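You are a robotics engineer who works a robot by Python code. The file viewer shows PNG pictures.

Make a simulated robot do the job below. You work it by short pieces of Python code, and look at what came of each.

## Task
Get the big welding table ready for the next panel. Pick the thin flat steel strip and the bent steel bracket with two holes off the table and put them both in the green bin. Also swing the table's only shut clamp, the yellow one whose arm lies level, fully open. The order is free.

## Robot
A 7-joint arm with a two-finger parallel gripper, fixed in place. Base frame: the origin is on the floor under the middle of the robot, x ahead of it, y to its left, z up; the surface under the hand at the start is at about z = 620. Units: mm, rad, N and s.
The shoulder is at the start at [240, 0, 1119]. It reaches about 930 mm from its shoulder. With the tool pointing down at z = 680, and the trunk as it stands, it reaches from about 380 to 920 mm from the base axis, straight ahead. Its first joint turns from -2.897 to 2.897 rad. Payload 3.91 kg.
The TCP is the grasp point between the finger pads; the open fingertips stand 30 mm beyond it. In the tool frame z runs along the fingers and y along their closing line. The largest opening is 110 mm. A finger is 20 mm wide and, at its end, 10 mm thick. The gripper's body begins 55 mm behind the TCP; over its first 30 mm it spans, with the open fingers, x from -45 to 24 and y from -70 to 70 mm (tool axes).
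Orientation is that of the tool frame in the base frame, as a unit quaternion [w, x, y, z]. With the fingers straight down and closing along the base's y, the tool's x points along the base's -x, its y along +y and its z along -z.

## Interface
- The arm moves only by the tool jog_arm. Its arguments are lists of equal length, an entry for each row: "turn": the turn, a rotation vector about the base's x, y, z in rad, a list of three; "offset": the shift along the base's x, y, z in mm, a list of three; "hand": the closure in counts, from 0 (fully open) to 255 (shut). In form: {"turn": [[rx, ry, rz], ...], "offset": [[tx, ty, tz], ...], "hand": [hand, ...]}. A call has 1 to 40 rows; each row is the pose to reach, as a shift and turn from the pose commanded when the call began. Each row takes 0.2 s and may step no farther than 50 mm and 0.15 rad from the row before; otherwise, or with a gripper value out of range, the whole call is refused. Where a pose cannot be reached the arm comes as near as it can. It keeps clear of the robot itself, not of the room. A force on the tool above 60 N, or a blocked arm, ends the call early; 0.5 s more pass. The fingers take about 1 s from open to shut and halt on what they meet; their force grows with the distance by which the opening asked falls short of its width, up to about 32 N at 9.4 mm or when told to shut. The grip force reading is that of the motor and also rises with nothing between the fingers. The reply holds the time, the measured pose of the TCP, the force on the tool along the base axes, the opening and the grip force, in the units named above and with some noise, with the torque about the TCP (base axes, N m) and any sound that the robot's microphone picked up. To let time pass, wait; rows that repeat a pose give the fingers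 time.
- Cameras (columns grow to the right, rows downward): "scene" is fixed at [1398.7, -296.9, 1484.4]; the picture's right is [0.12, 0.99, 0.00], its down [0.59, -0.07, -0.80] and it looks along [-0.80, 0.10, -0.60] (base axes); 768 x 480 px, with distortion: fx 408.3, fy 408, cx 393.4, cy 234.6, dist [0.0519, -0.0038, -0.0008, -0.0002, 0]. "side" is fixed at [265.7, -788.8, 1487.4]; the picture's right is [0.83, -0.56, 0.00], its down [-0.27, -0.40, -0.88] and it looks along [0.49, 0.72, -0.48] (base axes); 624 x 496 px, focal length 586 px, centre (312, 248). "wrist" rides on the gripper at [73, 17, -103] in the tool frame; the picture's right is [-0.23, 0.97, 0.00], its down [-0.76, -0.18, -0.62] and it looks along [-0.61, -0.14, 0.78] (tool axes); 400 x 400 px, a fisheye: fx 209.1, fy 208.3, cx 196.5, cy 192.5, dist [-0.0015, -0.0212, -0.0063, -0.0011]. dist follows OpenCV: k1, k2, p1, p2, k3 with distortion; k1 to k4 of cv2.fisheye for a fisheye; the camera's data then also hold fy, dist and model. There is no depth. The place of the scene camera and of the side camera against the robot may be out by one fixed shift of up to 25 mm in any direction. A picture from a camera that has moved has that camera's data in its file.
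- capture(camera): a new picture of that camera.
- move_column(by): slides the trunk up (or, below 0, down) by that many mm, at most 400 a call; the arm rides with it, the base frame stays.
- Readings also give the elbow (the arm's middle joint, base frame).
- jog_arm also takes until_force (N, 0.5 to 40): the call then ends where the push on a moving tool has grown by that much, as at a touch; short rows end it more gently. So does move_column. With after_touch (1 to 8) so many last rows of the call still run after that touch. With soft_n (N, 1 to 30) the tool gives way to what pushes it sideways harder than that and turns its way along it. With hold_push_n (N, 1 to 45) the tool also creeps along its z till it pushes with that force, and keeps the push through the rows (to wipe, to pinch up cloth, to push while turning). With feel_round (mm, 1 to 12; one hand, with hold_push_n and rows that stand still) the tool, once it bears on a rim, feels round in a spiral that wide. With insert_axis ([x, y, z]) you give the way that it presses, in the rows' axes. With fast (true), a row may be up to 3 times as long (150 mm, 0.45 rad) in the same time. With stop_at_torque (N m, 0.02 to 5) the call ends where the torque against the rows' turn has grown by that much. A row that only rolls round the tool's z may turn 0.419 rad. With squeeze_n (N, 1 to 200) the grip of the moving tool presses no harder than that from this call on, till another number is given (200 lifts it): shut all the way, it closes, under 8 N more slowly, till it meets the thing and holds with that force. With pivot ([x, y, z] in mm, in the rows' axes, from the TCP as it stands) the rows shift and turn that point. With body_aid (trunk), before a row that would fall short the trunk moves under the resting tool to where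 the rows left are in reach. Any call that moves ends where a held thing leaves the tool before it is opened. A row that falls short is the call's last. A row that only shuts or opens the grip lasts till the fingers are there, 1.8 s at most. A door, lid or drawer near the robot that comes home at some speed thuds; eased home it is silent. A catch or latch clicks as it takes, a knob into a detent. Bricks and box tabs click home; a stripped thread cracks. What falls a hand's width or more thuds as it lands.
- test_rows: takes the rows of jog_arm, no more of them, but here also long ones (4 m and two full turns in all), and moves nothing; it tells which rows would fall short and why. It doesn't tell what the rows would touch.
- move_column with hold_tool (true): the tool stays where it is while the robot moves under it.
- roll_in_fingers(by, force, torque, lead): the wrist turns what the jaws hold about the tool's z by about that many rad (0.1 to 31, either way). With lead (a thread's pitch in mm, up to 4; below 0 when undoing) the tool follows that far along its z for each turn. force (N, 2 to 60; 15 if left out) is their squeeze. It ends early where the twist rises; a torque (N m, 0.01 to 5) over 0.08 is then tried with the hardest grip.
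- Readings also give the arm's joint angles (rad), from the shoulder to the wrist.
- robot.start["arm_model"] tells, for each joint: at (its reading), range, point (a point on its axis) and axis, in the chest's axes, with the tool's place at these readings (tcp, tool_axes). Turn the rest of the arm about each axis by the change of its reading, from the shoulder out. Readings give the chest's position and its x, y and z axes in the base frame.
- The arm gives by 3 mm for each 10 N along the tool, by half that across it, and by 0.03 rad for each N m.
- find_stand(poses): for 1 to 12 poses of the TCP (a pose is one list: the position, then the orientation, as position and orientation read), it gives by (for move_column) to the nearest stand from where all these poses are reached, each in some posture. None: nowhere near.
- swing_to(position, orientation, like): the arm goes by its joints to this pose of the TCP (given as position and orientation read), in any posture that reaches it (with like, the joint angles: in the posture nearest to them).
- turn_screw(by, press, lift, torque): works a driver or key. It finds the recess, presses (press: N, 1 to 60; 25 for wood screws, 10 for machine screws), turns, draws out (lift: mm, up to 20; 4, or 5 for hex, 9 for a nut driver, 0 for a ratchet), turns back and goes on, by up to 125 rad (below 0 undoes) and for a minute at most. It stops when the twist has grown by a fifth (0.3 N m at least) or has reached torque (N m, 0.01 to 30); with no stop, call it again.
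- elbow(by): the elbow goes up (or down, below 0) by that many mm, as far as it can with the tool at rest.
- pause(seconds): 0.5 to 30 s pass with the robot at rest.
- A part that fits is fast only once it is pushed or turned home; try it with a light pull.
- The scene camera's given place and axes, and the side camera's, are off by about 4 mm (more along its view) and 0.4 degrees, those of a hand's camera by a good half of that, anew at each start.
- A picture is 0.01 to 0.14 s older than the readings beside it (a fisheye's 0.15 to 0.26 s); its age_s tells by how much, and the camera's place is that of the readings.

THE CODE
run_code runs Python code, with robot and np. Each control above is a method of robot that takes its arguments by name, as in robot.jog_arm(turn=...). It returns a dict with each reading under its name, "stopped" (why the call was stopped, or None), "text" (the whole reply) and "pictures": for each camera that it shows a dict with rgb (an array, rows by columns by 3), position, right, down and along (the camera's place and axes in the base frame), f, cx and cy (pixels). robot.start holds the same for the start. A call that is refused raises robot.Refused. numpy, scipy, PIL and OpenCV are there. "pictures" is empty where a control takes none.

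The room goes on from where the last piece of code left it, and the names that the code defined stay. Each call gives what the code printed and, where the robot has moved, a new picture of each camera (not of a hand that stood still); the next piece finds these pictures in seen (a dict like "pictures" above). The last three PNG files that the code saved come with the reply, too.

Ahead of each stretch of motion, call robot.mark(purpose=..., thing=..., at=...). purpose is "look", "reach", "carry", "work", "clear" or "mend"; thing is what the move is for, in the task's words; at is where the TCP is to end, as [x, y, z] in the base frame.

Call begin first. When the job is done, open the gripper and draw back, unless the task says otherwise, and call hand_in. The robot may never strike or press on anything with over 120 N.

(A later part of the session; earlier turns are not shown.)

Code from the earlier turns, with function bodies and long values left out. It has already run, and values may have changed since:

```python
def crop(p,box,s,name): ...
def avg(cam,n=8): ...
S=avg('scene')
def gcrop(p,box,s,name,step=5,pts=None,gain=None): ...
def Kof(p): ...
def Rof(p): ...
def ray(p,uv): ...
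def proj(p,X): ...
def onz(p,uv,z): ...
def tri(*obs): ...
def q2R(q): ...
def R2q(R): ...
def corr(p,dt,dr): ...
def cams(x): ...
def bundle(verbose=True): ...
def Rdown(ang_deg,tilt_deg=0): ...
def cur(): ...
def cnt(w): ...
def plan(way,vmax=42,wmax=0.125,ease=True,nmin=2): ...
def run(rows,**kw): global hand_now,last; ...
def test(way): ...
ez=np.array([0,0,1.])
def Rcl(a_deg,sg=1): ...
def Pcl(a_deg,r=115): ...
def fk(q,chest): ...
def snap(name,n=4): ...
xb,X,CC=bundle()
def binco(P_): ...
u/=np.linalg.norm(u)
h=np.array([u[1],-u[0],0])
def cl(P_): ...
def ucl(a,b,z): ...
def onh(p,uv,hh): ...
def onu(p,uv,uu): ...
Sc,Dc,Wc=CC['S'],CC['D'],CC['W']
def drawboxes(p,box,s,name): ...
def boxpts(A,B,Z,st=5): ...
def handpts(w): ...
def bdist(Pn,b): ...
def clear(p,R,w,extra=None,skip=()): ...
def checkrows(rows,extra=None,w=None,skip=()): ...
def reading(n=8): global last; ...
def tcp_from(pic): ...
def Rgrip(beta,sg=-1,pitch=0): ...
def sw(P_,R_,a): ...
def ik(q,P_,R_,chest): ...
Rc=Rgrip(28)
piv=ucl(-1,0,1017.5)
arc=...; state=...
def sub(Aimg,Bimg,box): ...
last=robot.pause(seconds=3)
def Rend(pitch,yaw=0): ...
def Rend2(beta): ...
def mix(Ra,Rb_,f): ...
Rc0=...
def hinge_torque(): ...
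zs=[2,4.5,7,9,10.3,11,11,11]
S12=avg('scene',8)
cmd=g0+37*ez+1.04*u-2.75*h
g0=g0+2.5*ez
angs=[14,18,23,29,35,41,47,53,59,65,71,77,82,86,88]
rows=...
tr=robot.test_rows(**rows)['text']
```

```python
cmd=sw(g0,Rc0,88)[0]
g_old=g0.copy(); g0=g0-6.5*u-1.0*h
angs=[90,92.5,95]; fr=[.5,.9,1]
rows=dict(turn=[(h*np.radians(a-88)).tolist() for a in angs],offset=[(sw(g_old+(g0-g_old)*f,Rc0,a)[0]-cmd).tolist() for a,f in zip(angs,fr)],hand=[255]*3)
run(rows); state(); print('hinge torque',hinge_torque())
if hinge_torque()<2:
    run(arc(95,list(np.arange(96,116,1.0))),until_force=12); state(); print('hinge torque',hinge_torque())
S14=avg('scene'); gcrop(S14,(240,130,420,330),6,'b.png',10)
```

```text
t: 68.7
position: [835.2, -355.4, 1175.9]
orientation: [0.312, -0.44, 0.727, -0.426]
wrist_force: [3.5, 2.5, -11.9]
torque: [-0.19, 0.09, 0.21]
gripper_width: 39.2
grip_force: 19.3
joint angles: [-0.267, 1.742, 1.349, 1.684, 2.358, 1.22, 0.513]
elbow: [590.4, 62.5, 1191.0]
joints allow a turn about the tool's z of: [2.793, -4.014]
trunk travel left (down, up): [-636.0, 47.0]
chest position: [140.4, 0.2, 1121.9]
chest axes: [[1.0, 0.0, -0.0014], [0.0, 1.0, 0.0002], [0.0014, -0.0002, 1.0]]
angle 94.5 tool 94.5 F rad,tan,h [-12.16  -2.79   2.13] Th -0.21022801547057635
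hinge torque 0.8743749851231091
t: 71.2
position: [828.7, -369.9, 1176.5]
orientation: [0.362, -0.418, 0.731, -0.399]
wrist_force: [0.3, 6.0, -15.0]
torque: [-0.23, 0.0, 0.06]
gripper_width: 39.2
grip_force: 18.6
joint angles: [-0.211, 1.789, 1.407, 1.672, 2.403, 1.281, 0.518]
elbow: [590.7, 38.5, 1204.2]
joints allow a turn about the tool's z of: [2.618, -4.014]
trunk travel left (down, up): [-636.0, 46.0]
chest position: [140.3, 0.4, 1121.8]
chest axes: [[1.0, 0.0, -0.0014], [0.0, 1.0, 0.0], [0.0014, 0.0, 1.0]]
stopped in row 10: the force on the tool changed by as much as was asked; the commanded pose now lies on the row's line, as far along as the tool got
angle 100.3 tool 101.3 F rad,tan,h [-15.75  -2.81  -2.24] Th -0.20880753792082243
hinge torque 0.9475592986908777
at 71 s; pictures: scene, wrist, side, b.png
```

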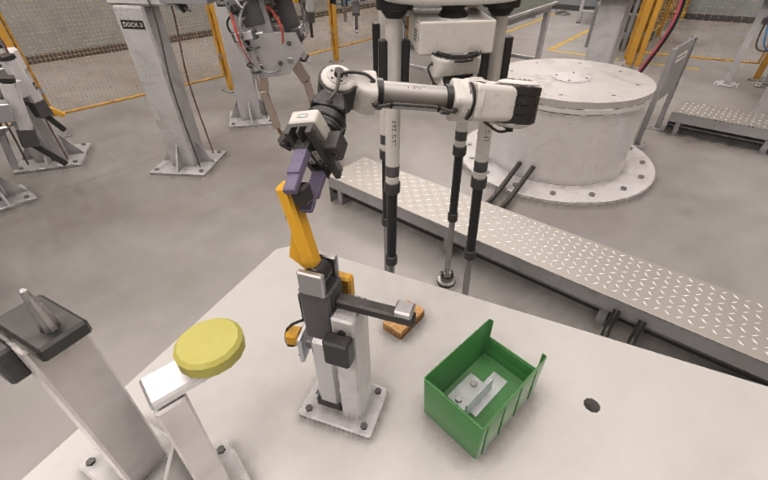

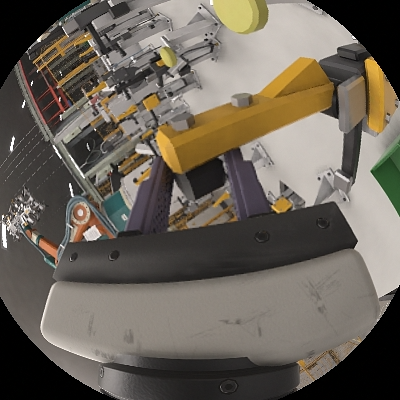

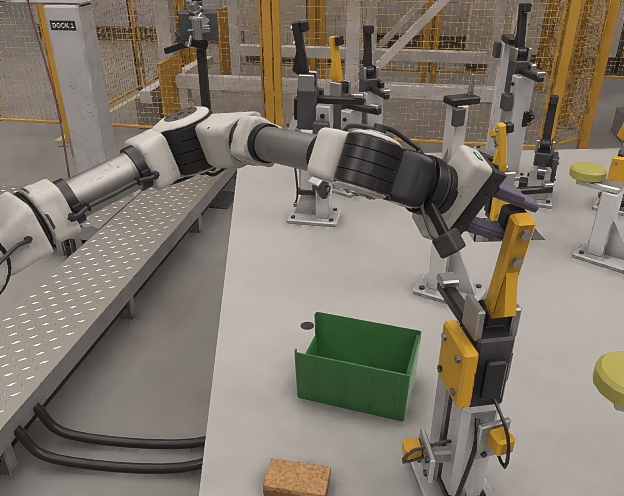

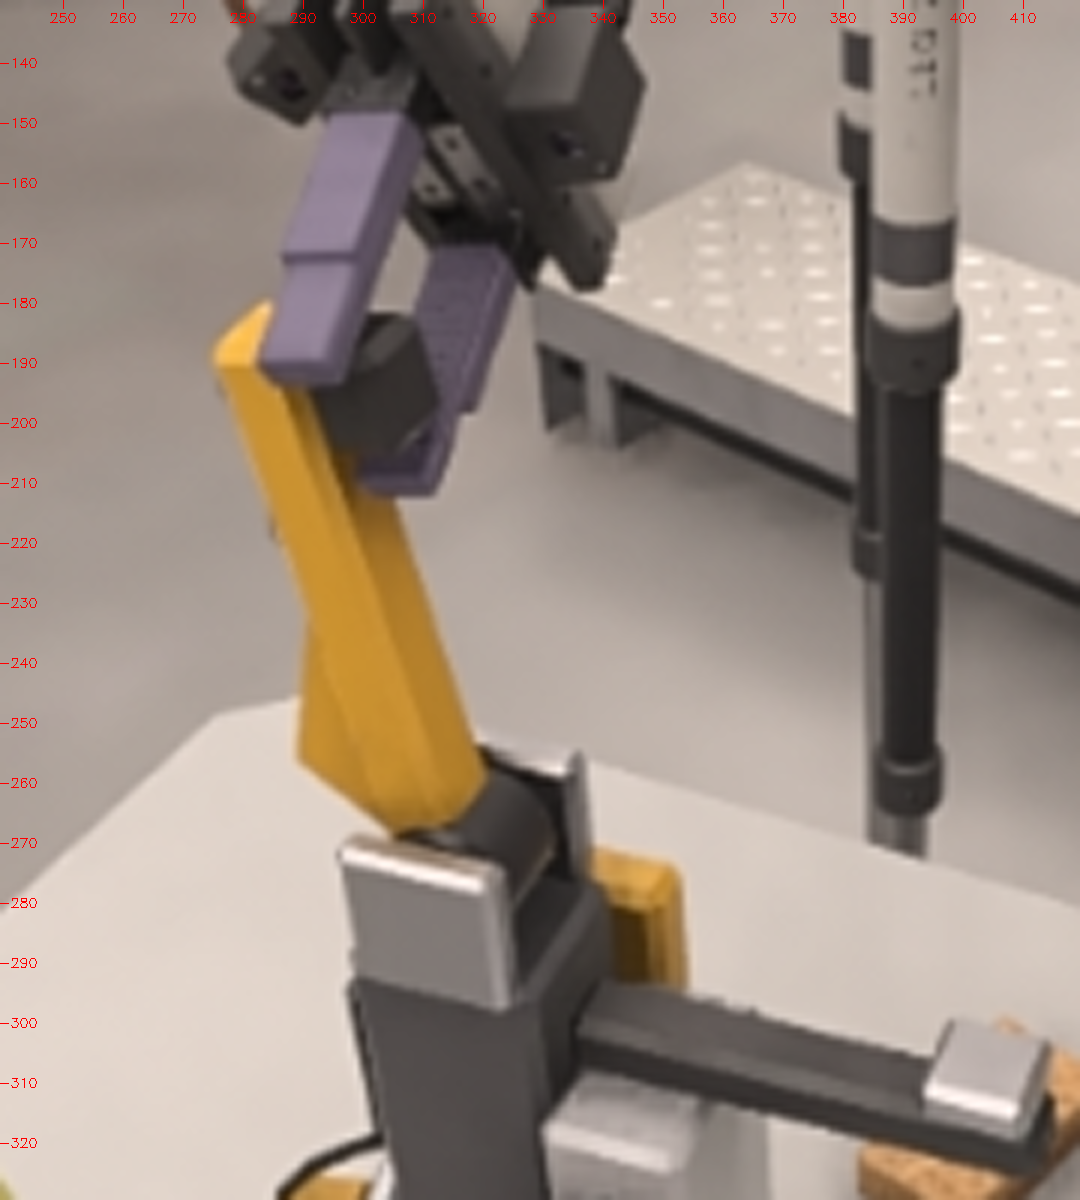

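```python
p,R=cur(); zt=R.apply([0,0,1]); xt=R.apply([1,0,0]); rr=np.cos(np.radians(100))*u+np.sin(np.radians(100))*ez
end=p-150*zt-12*xt-4*rr
D14=avg('side')
ds=[0,0,0,0,8,25,55,95,130,150]
offs=[(-4*rr*min(1,(i+1)/2)-d*zt-xt*(0 if i<4 else 1.5+d*0.07)).tolist() for i,d in enumerate(ds)]
rows=dict(turn=[[0,0,0]]*len(ds),offset=offs,hand=[cnt(66)]*6+[cnt(85),0,0,0])
tr=robot.test_rows(**rows)['text']; print(tr)
if 'every row' in tr:
    robot.mark(purpose='clear',thing='arm of the yellow clamp',at=[float(v) for v in end])
    run(rows)
    S15=avg('scene'); D15=avg('side')
    P100=[sw(X[k],Rc,100)[0] for k in('bolt1','bolt2','ridgeN','ridgeF')]
    print('shift since release',sub(S14['rgb'],S15['rgb'],(274,200,288,222)))
    gcrop(S15,(250,160,560,470),4,'a.png',10,pts=proj(Sc,P100))
    gcrop(D15,(420,180,570,350),7,'b.png',10,pts=proj(Dc,P100))
    for nm,bx in(('bin',(420,400,500,462)),('cork',(384,324,420,342))): print(nm,sub(S['rgb'],S15['rgb'],bx))
```

```text
every row is in reach
t: 73.6
position: [701.2, -317.3, 1237.2]
orientation: [0.362, -0.416, 0.732, -0.4]
wrist_force: [0.2, 0.3, 0.1]
torque: [0.01, -0.01, 0.02]
gripper_width: 110.3
grip_force: 0.1
joint angles: [-0.377, 1.906, 1.196, 2.051, 2.224, 1.531, 0.408]
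elbow: [563.4, 93.5, 1250.4]
joints allow a turn about the tool's z of: [2.618, -4.014]
trunk travel left (down, up): [-636.0, 46.0]
chest position: [140.8, 0.0, 1120.8]
chest axes: [[1.0, 0.0, -0.0001], [0.0, 1.0, 0.0001], [0.0001, -0.0001, 1.0]]
shift since release [ 0.   -0.01  1.   -0.5 ]
bin [ 0.01 -0.01  1.    0.44]
cork [-0.01  0.03  0.97  2.55]
at 74 s; pictures: scene, wrist, side, a.png, b.png
```

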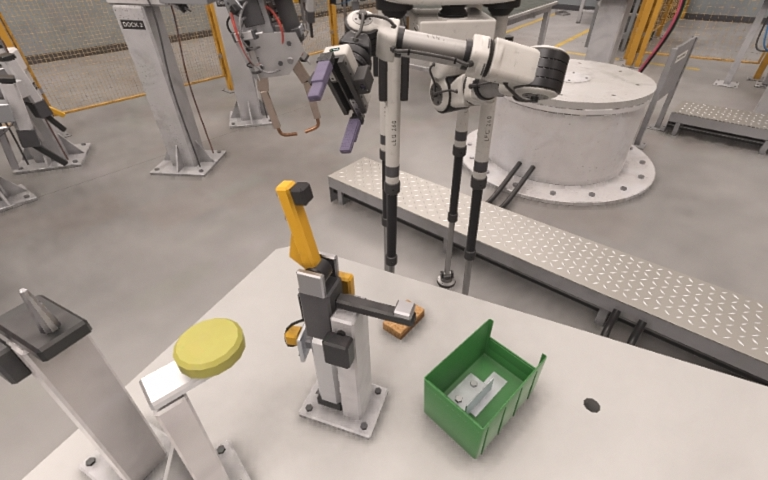

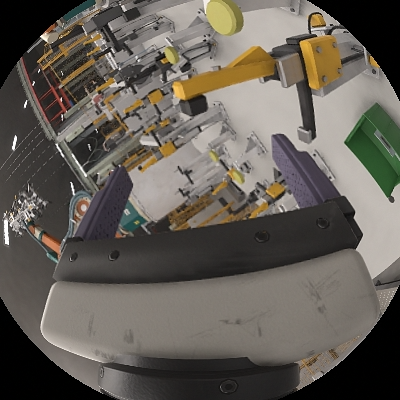

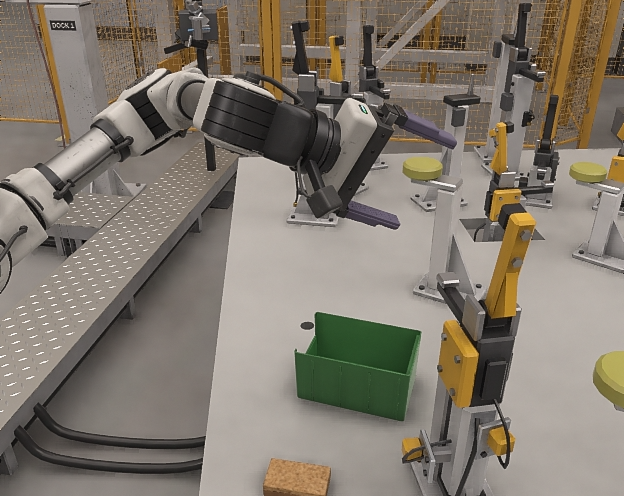

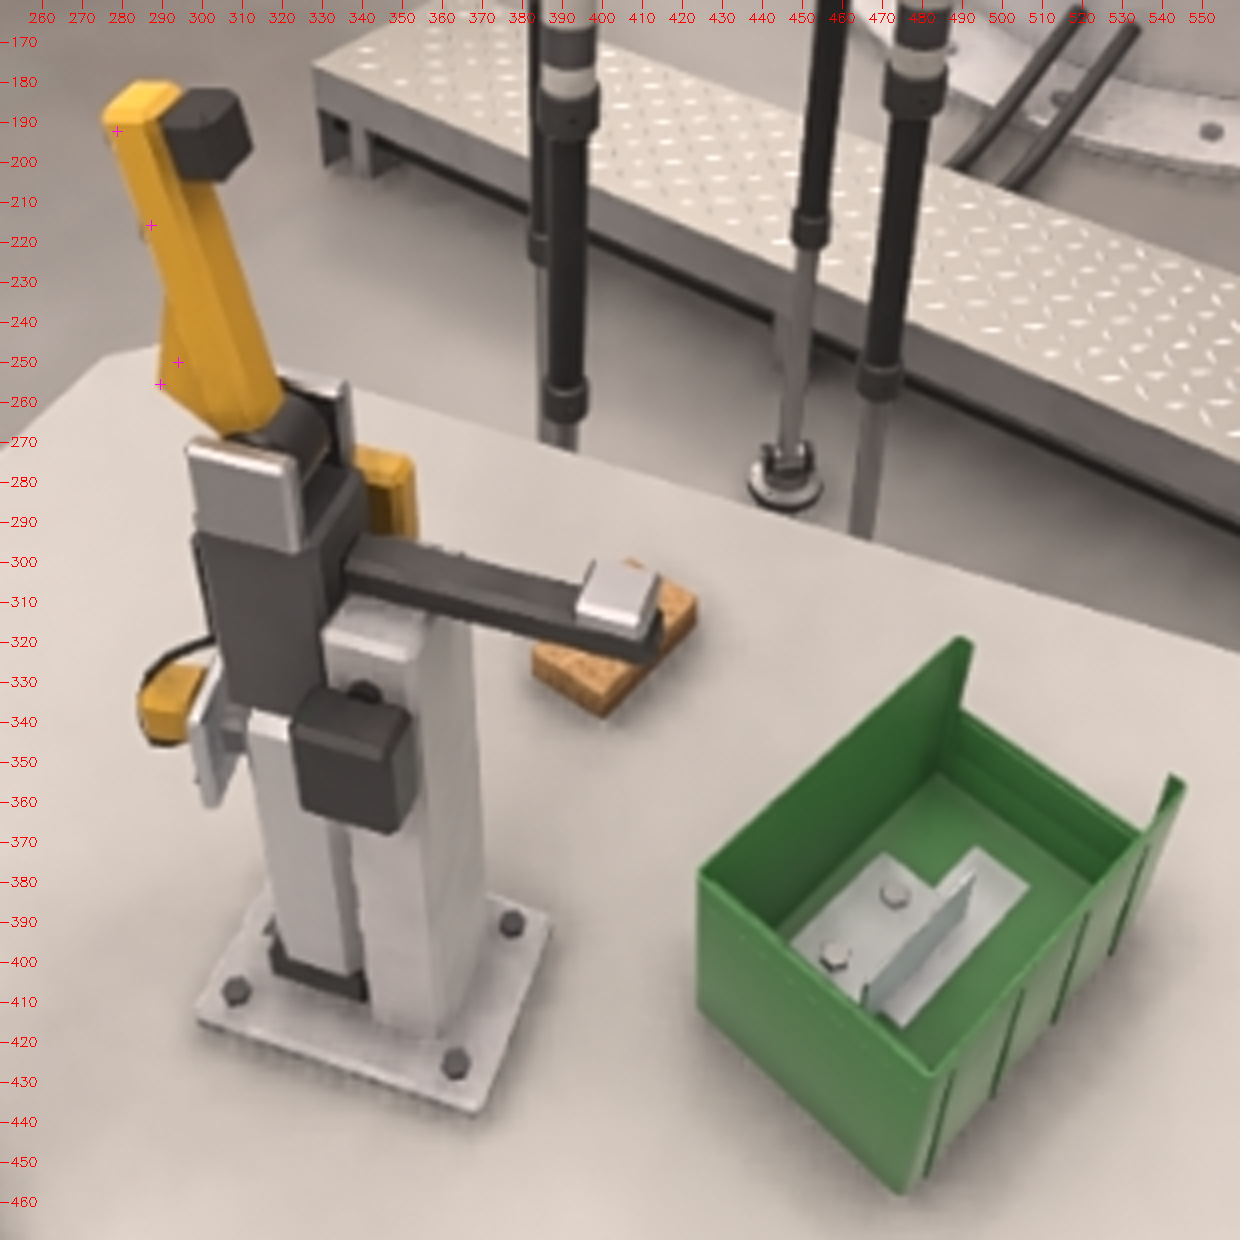

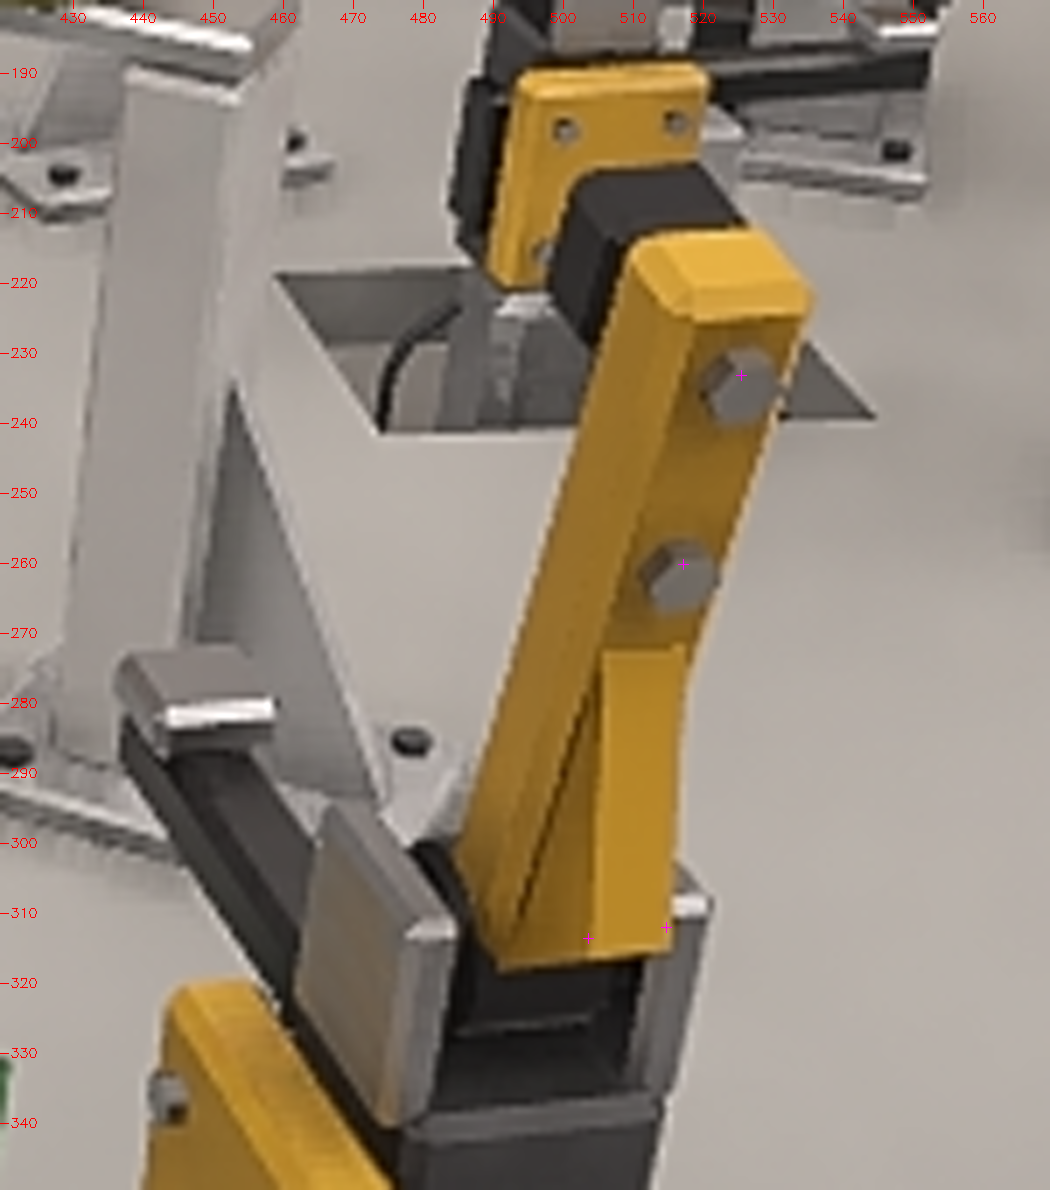

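Request:
hand_in()

```text
Handed in.
```

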